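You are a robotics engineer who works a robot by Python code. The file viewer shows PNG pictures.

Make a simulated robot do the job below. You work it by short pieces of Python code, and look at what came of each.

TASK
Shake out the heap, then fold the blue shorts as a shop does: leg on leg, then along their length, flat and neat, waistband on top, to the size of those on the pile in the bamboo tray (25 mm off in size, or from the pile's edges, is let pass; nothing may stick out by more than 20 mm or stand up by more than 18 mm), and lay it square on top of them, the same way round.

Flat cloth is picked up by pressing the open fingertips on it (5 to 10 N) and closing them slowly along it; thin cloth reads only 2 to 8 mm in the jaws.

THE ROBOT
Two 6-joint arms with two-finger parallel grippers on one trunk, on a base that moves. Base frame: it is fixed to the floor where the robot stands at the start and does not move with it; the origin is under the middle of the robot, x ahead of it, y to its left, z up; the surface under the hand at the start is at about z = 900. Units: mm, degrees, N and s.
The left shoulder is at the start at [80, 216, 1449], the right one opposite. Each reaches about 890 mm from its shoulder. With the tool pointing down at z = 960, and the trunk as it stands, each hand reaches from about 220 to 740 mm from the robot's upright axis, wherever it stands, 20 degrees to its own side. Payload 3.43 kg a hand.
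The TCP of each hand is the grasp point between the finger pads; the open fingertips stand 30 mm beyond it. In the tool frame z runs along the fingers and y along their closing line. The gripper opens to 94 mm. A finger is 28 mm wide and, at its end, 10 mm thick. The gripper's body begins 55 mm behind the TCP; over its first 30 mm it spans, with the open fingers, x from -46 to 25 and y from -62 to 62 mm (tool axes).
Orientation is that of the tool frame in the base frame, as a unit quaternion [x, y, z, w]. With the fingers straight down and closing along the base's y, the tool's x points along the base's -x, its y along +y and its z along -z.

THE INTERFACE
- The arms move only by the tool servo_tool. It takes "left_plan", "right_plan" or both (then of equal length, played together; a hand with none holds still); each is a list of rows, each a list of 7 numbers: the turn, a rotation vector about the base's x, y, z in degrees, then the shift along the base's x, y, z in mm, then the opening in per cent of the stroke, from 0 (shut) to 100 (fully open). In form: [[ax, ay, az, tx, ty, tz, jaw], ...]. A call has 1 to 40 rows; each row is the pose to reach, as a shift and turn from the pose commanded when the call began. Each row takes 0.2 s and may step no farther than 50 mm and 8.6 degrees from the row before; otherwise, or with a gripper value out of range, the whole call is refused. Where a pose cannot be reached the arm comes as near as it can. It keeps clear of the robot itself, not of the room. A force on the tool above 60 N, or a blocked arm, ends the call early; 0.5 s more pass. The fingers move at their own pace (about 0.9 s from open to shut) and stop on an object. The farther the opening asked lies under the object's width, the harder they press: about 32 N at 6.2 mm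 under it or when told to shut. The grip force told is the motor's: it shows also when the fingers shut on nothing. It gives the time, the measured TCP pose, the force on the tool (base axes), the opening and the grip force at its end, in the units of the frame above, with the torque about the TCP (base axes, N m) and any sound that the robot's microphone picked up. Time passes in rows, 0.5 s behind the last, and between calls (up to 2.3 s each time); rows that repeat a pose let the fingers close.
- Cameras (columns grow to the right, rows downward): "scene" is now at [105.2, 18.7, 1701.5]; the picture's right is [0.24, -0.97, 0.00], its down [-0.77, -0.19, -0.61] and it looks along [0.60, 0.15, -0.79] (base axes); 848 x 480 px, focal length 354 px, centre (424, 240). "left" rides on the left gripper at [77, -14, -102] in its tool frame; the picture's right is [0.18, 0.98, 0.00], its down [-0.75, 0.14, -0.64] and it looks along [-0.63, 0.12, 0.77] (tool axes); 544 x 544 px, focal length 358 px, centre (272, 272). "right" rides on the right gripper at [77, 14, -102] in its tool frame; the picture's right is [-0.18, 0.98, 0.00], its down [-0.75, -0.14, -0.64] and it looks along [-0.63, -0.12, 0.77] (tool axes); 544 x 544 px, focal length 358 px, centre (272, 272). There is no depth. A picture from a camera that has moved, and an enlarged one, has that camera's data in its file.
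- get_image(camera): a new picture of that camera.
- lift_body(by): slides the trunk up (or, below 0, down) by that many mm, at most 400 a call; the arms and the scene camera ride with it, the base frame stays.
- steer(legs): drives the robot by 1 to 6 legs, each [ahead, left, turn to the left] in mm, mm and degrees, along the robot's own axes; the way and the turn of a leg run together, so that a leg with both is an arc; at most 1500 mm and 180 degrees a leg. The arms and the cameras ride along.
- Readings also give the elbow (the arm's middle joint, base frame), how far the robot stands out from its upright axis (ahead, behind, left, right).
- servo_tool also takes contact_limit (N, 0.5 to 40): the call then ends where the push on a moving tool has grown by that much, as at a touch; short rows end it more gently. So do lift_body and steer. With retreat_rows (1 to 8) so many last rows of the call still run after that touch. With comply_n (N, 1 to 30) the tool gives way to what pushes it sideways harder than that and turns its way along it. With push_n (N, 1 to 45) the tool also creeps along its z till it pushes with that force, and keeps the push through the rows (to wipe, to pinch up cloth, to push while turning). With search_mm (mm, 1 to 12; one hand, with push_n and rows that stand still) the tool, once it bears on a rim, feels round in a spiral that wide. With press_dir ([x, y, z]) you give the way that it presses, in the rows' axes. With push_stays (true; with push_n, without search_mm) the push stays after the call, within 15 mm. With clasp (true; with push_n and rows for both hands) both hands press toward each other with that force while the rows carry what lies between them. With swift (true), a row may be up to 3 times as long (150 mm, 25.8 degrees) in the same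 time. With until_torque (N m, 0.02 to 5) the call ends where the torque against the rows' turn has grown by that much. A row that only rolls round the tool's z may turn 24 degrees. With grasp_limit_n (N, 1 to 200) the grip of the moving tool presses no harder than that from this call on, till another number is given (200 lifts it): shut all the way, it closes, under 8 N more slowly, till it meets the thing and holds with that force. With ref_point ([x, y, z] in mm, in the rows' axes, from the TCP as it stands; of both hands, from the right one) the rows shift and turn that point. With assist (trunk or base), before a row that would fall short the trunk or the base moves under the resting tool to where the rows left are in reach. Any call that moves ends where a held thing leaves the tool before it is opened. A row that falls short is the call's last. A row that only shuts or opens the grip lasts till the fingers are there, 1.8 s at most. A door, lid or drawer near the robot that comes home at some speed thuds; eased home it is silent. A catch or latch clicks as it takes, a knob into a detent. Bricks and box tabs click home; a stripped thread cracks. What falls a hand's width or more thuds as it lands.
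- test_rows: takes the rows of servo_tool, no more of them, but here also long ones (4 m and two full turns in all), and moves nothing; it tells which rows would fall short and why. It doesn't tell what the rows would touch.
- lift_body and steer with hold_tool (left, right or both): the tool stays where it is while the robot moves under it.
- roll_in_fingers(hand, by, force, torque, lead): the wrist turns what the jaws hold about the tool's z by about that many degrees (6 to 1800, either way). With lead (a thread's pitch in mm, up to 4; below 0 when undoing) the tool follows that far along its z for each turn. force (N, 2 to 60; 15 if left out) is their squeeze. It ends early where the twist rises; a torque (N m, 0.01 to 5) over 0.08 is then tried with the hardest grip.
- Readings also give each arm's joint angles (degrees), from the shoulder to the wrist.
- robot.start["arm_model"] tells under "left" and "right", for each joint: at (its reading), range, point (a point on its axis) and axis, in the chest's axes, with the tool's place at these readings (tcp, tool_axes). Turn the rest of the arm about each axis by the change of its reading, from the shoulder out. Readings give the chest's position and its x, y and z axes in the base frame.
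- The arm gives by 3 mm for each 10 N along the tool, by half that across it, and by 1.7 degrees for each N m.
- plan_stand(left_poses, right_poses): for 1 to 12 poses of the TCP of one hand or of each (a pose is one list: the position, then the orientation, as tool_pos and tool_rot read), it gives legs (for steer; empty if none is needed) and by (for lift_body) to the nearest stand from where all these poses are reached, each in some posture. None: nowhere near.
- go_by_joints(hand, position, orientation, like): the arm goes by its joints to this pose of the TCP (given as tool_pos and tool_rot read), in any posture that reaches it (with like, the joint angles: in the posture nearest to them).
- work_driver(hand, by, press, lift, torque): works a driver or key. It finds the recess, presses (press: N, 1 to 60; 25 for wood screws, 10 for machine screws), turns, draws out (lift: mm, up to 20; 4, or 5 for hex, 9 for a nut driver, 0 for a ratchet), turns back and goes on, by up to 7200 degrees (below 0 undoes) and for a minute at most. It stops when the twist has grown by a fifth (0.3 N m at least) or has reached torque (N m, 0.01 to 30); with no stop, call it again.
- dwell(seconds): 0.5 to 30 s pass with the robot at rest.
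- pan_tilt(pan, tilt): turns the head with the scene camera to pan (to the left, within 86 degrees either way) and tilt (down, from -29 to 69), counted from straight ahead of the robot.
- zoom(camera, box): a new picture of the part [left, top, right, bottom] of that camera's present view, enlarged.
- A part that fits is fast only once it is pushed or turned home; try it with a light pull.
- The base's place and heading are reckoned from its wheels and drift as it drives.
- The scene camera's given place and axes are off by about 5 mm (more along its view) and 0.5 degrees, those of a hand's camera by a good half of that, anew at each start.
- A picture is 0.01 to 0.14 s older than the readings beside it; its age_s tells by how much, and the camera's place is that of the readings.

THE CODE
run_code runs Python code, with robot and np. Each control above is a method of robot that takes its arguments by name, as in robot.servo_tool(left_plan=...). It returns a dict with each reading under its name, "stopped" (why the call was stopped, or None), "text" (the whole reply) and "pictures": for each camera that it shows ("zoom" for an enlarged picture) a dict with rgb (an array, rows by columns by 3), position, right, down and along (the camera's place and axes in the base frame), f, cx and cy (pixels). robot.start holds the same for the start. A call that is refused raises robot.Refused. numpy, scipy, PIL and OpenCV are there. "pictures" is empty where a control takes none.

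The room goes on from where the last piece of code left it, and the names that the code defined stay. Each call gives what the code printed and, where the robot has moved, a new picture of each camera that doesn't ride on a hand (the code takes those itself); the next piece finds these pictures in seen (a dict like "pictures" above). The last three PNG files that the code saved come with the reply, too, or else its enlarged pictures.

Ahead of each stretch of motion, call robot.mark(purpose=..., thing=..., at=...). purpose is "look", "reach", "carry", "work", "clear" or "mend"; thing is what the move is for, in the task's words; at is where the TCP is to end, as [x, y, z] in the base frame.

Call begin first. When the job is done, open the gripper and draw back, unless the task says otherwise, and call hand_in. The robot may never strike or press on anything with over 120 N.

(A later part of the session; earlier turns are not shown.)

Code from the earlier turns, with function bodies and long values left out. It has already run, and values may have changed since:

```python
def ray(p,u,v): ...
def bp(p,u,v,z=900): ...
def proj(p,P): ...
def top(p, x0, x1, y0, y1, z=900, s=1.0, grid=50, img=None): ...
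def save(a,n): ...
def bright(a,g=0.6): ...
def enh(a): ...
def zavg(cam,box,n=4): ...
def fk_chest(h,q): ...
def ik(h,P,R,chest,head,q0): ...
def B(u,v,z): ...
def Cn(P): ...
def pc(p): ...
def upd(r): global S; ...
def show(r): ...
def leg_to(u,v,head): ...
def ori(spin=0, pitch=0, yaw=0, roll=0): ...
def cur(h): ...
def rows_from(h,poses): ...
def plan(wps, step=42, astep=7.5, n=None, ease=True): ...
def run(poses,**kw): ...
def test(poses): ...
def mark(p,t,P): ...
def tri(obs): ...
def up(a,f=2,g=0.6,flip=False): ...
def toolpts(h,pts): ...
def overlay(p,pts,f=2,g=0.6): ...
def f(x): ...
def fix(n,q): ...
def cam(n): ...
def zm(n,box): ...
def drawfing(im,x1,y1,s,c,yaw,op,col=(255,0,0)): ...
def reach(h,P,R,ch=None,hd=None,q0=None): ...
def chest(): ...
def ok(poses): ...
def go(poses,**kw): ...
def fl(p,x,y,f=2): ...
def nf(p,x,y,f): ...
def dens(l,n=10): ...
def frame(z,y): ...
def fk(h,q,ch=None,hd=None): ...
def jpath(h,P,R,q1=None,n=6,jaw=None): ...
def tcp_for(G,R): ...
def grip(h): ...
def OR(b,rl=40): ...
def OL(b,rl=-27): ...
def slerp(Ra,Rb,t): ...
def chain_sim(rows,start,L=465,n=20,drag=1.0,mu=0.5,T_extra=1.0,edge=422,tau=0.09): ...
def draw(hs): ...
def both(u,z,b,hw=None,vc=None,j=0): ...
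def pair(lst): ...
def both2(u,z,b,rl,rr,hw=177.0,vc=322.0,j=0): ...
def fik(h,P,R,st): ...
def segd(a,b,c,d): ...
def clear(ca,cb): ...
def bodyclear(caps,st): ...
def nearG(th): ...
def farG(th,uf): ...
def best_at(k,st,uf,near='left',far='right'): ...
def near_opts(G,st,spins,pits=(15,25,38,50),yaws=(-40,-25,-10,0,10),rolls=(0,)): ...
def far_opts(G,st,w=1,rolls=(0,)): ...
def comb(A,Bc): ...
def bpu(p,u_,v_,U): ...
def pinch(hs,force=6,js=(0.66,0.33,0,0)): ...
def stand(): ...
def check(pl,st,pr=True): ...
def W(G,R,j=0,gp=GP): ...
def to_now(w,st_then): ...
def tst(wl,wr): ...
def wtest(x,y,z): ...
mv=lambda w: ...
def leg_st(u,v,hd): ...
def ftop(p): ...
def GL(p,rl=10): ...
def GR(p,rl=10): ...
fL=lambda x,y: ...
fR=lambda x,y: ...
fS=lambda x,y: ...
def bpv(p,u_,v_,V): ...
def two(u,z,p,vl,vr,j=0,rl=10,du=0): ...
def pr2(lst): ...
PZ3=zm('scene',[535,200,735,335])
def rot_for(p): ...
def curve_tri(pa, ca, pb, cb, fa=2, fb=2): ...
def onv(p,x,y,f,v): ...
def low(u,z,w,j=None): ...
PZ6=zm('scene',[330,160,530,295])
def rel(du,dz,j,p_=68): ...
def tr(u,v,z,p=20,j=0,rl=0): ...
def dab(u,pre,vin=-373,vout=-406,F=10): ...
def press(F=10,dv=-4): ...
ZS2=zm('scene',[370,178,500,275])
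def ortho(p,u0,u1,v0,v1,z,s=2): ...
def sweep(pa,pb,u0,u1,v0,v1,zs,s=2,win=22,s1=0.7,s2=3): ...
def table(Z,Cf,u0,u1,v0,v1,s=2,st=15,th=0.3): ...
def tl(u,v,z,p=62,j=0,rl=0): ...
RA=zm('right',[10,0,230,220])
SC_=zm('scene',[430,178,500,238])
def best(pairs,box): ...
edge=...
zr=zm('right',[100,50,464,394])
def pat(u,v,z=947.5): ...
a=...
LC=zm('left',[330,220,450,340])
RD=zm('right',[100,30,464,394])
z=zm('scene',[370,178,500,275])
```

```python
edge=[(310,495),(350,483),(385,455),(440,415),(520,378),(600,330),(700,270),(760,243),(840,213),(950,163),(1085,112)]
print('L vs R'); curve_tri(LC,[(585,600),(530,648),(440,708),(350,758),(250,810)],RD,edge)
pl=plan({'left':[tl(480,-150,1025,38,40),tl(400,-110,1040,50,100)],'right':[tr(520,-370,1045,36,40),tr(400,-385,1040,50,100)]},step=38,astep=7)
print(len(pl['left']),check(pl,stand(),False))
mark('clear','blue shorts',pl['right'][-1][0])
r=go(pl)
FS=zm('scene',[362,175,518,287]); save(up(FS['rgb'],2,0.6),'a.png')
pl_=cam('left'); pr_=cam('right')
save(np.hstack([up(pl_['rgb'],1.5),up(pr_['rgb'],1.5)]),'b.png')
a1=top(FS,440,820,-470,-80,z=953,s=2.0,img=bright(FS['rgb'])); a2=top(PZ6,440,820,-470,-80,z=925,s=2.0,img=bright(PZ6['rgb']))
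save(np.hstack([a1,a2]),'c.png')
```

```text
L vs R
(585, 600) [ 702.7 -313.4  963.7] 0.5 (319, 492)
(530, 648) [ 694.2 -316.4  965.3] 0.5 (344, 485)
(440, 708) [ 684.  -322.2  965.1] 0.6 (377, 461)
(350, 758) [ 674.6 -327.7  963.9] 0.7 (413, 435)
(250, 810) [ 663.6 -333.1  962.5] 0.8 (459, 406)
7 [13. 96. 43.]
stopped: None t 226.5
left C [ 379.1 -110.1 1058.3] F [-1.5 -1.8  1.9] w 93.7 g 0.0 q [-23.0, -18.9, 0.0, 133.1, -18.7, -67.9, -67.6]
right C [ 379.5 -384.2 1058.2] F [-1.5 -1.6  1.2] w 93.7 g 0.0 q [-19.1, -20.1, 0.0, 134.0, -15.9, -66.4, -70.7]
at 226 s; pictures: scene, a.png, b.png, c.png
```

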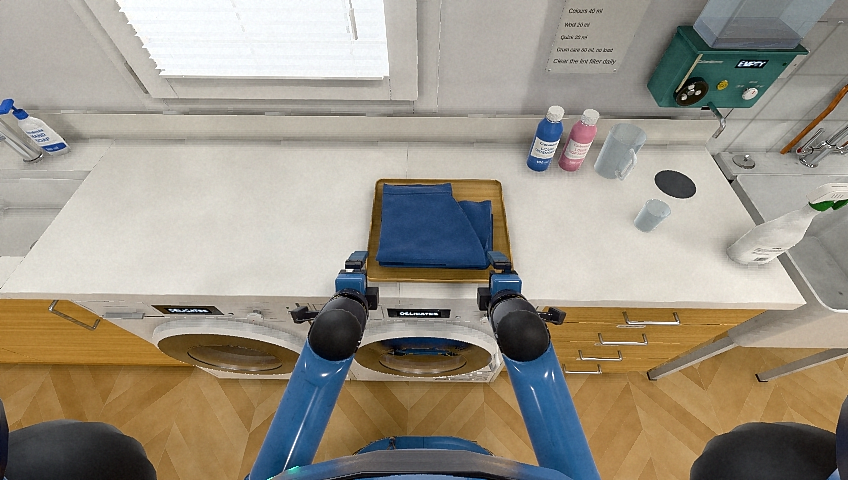

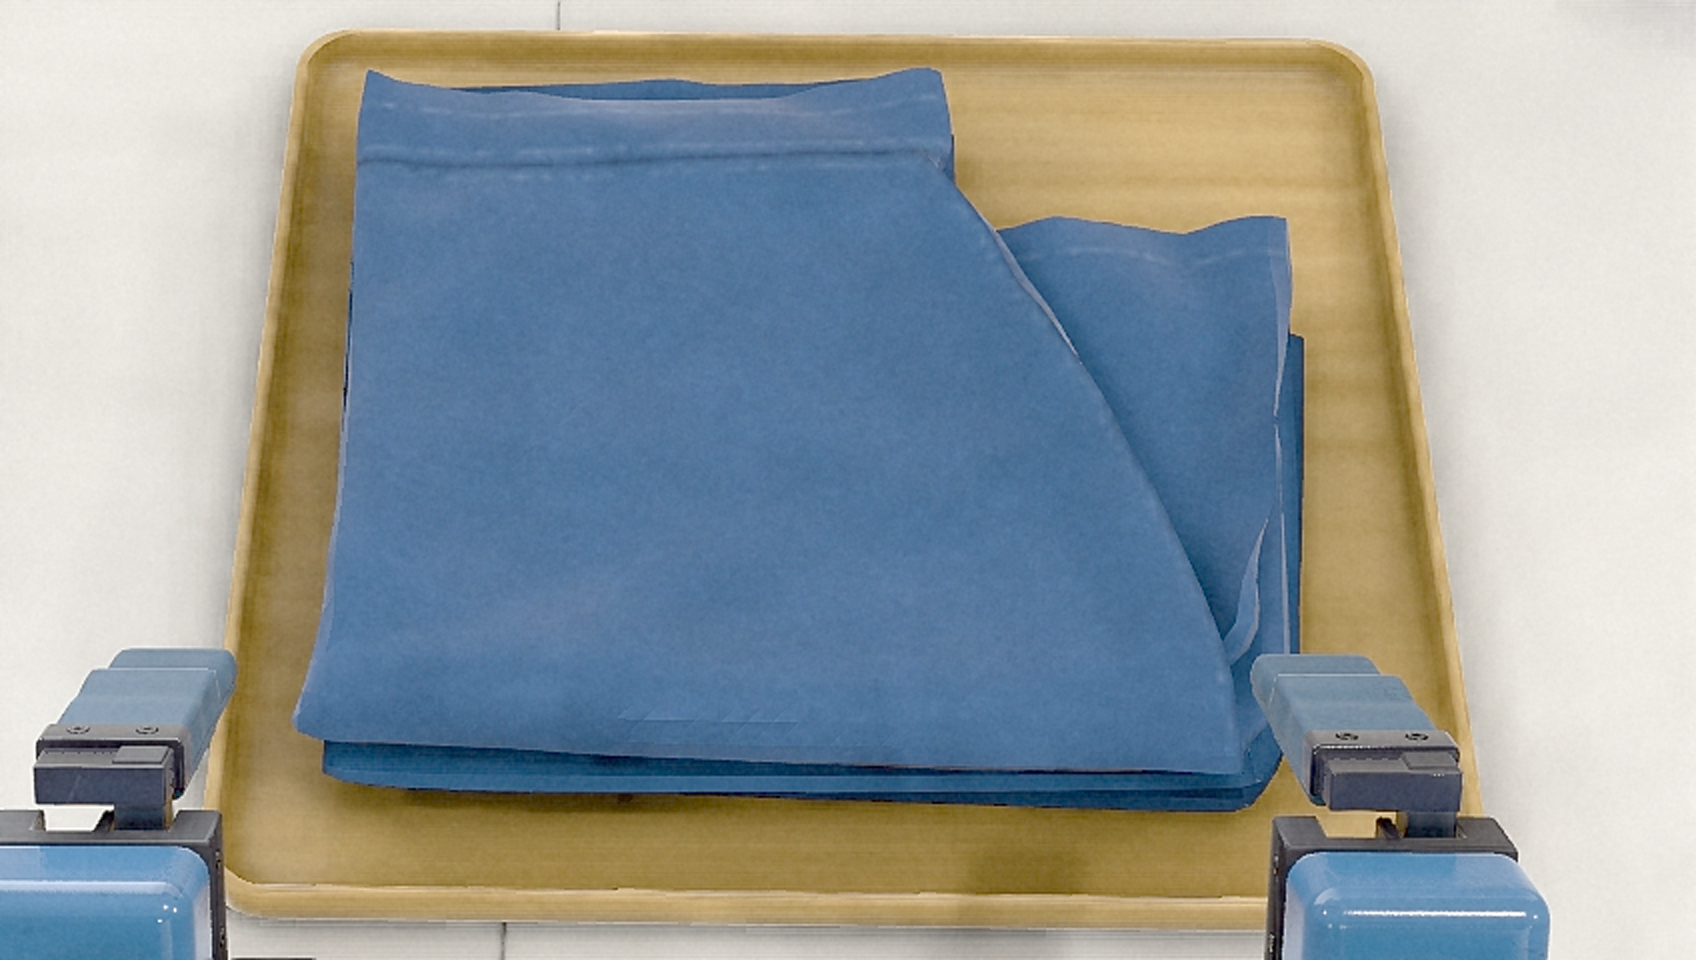

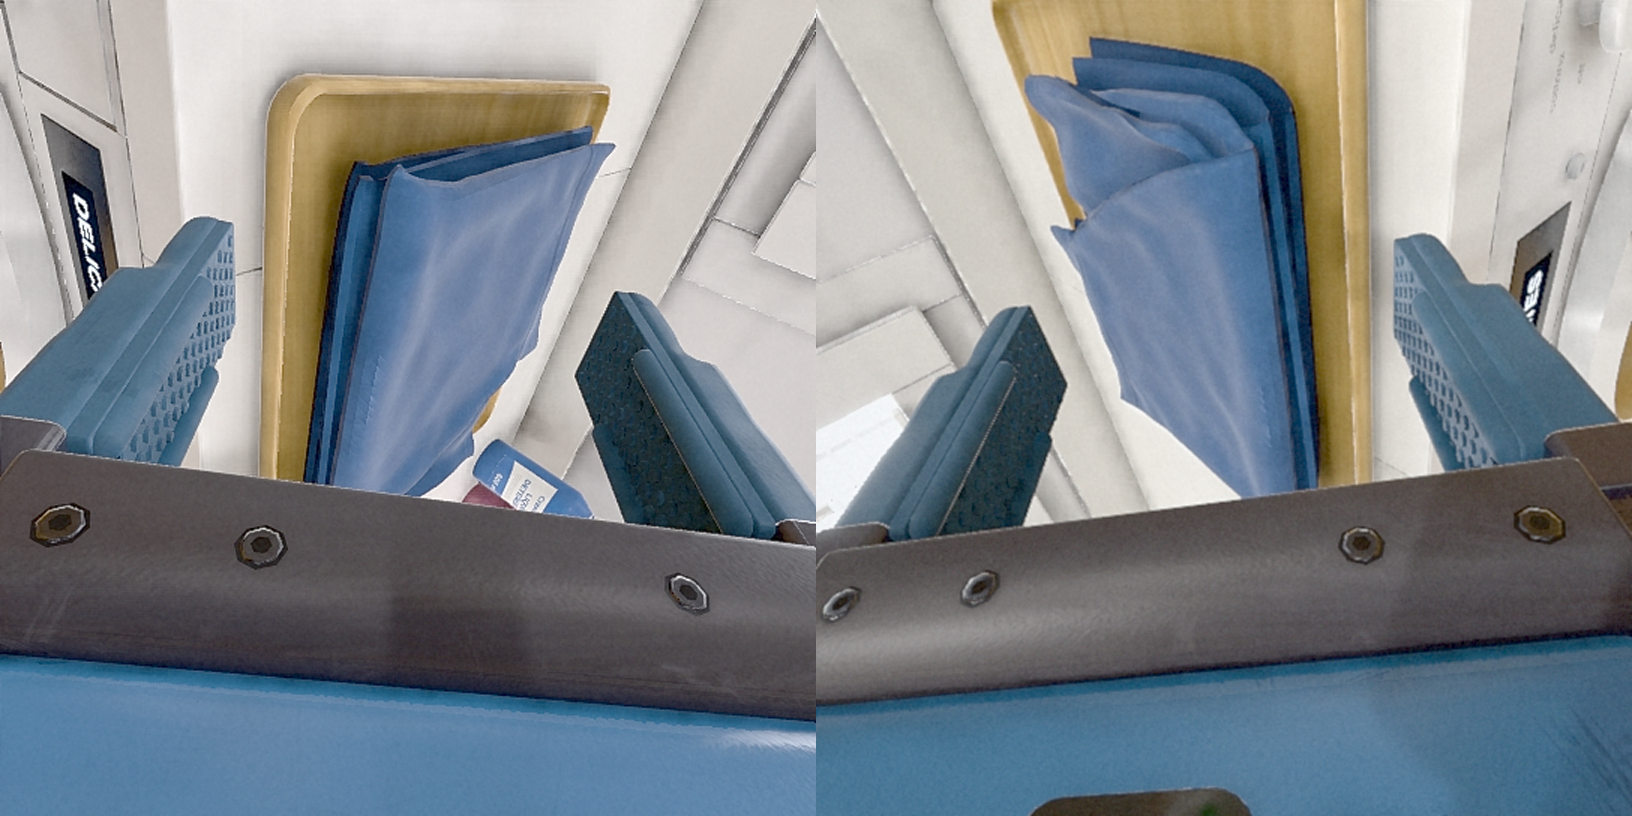

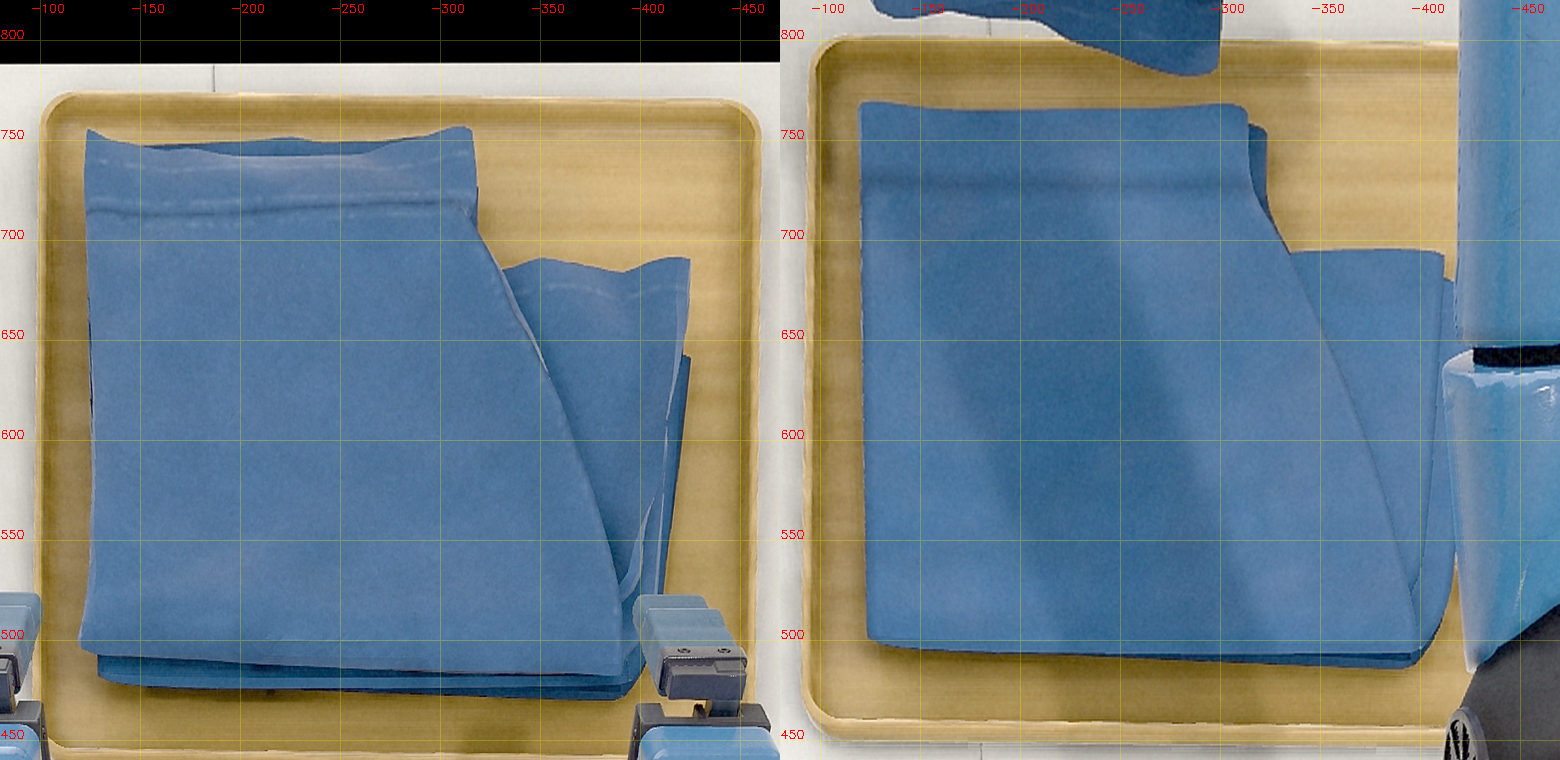

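```python
pts={'rim L':[nf(FS,368,69,2),nf(pl_,615,145,1.5)],'rim R':[nf(FS,938,70,2),nf(pr_,1051-816,227,1.5)],'hem':[nf(FS,1286,218,2),nf(pr_,1026-816,78,1.5)],'fold L':[nf(FS,293,720,2),nf(pl_,398,166,1.5)],'fold R':[nf(FS,1243,770,2),nf(pr_,1254-816,148,1.5)],'pile NL':[nf(FS,323,771,2),nf(pl_,358,178,1.5)],'pile NR':[nf(FS,1258,790,2),nf(pr_,1270-816,122,1.5)]}
for k,v in pts.items(): print(k,tri(v))
print('pile: FL(766,-119) bandR(765,-312) hem2',bp(PZ3,565,155,922).round())
p=cam('scene'); save(up(p['rgb'],2,0.7),'a.png')
save(up(robot.start['pictures']['scene']['rgb'],2,0.7),'b.png')
```

```text
rim L (array([ 758.4, -121.2,  952.2]), [array([-3.2, -1.9]), array([-1.7,  1.7])])
rim R (array([ 750.4, -313.4,  957.5]), [array([-1.7,  1.3]), array([-1. , -0.7])])
hem (array([ 687.9, -423.8,  956. ]), [array([-0.7,  0.2]), array([-0.5, -0.5])])
fold L (array([ 508.5, -116.3,  939.7]), [array([-0.9, -1.1]), array([-0.9,  0.6])])
fold R (array([ 488.3, -392.3,  943.8]), [array([-0.9,  1. ]), array([-1.1, -0.6])])
pile NL (array([ 498.6, -125.2,  925.2]), [array([0.5, 0.6]), array([ 0.6, -0.3])])
pile NR (array([ 489.8, -399. ,  930.6]), [array([-0.4,  0.4]), array([-0.5, -0.3])])
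pile: FL(766,-119) bandR(765,-312) hem2 [ 679. -427.  922.]
at 226 s; pictures: a.png, b.png
```

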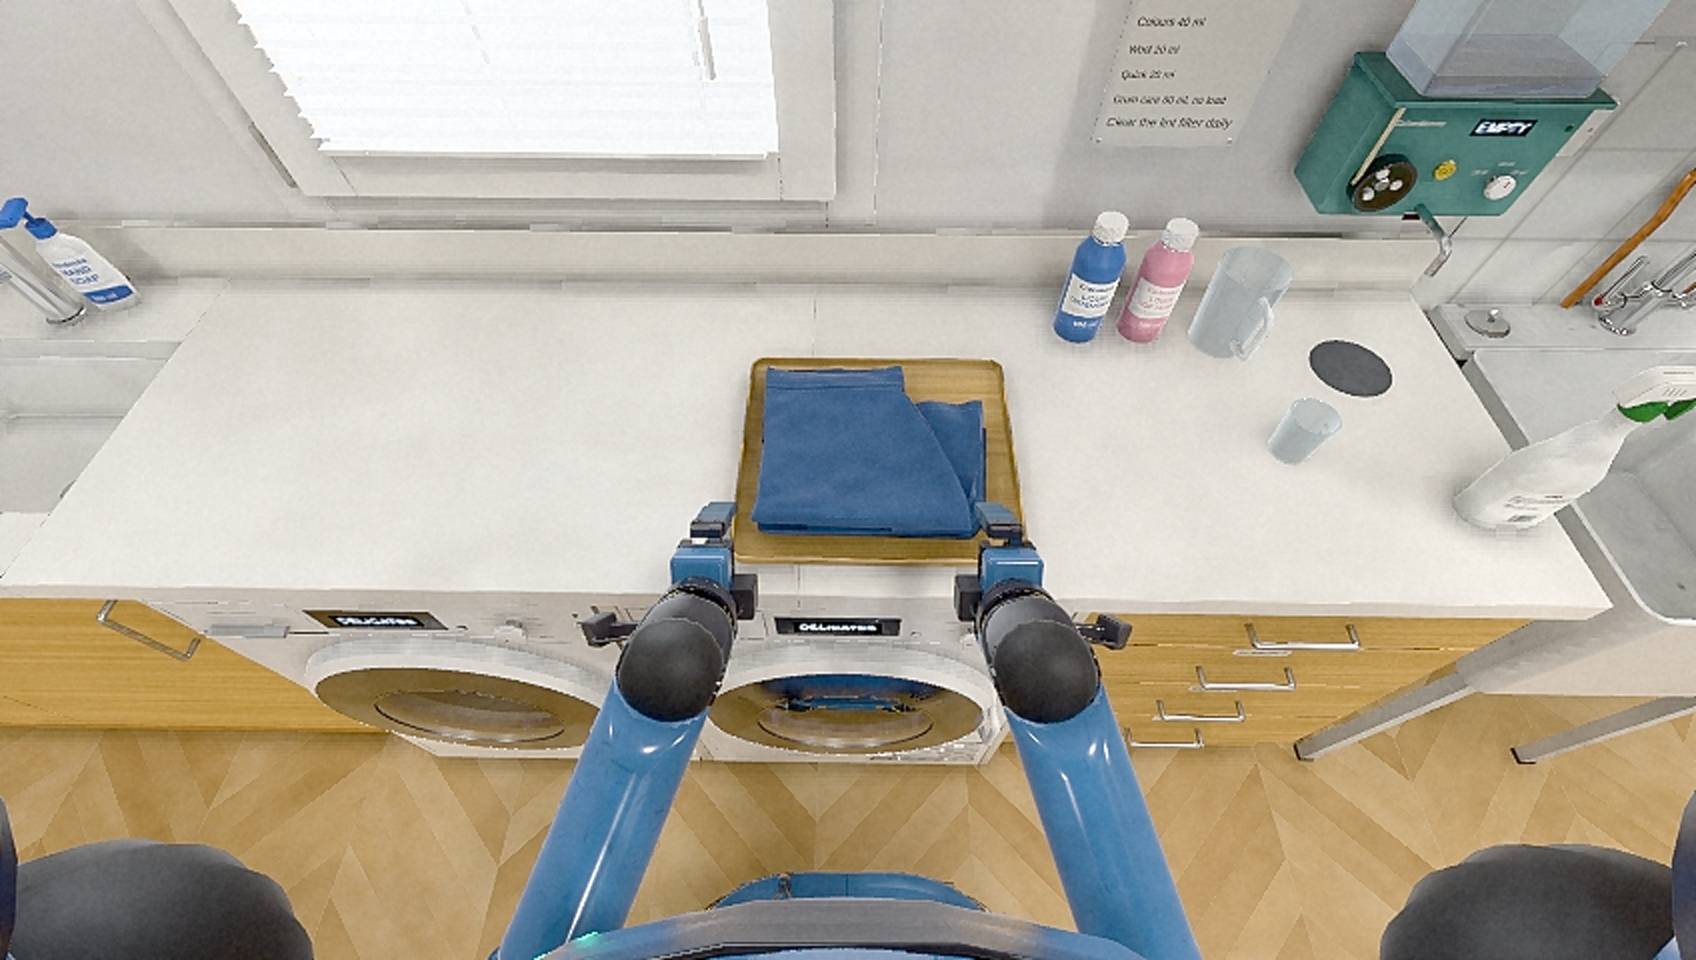

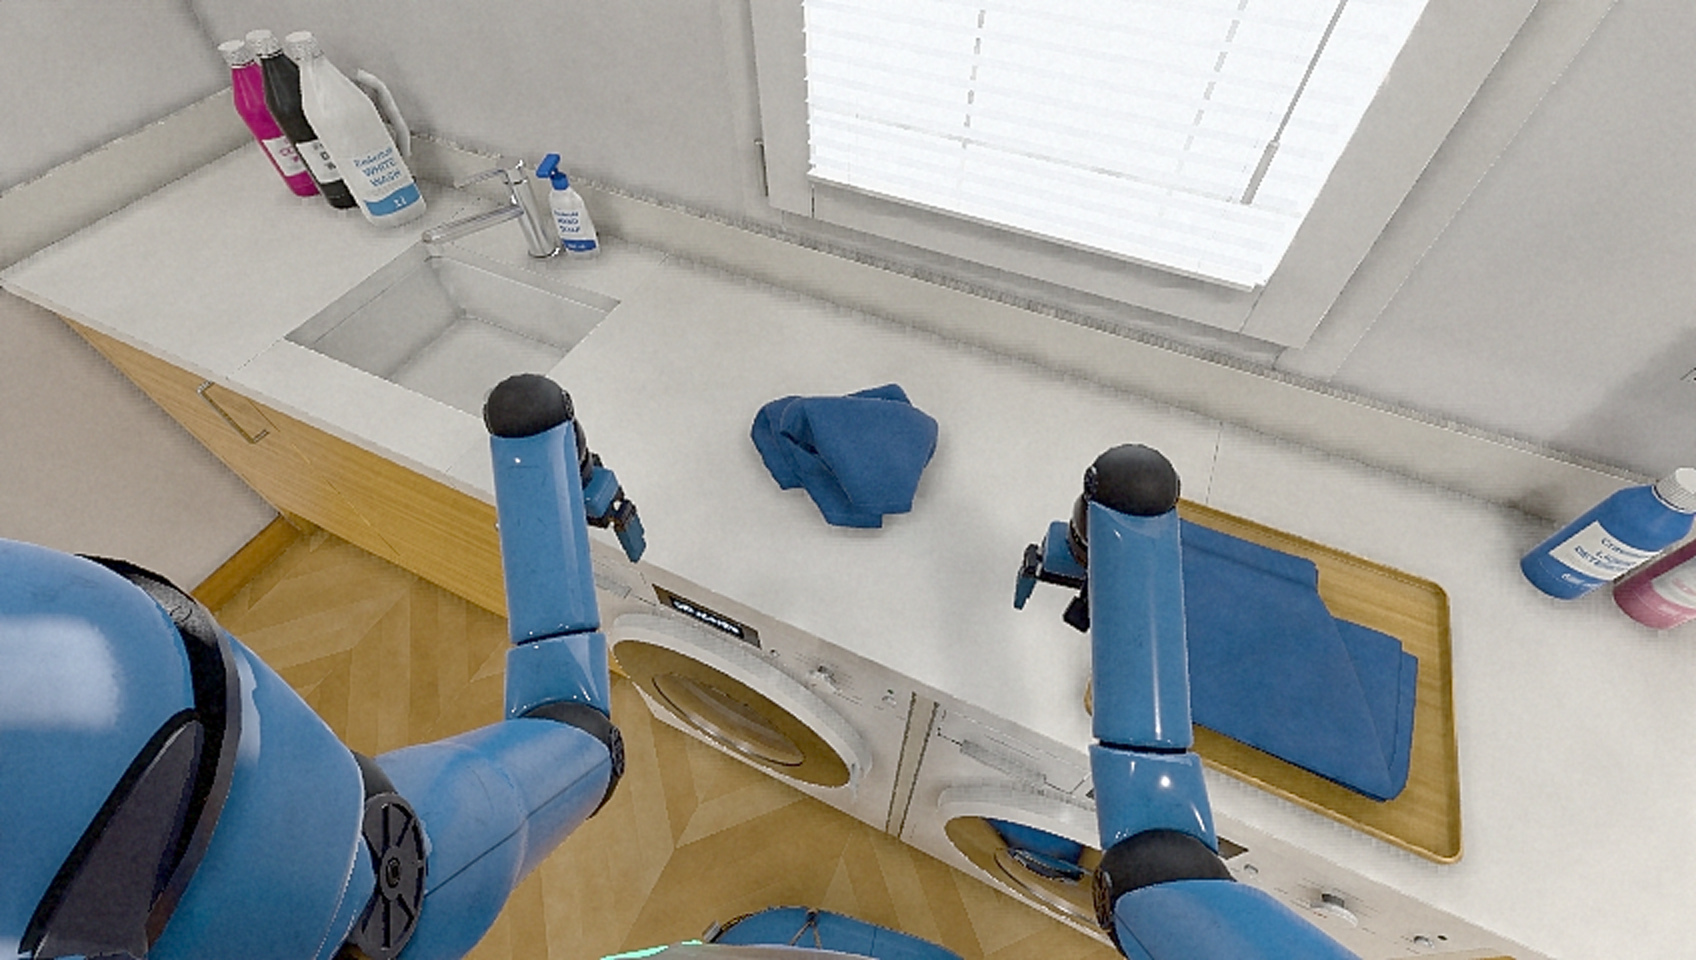

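Request:
hand_in()

```text
Handed in.
```

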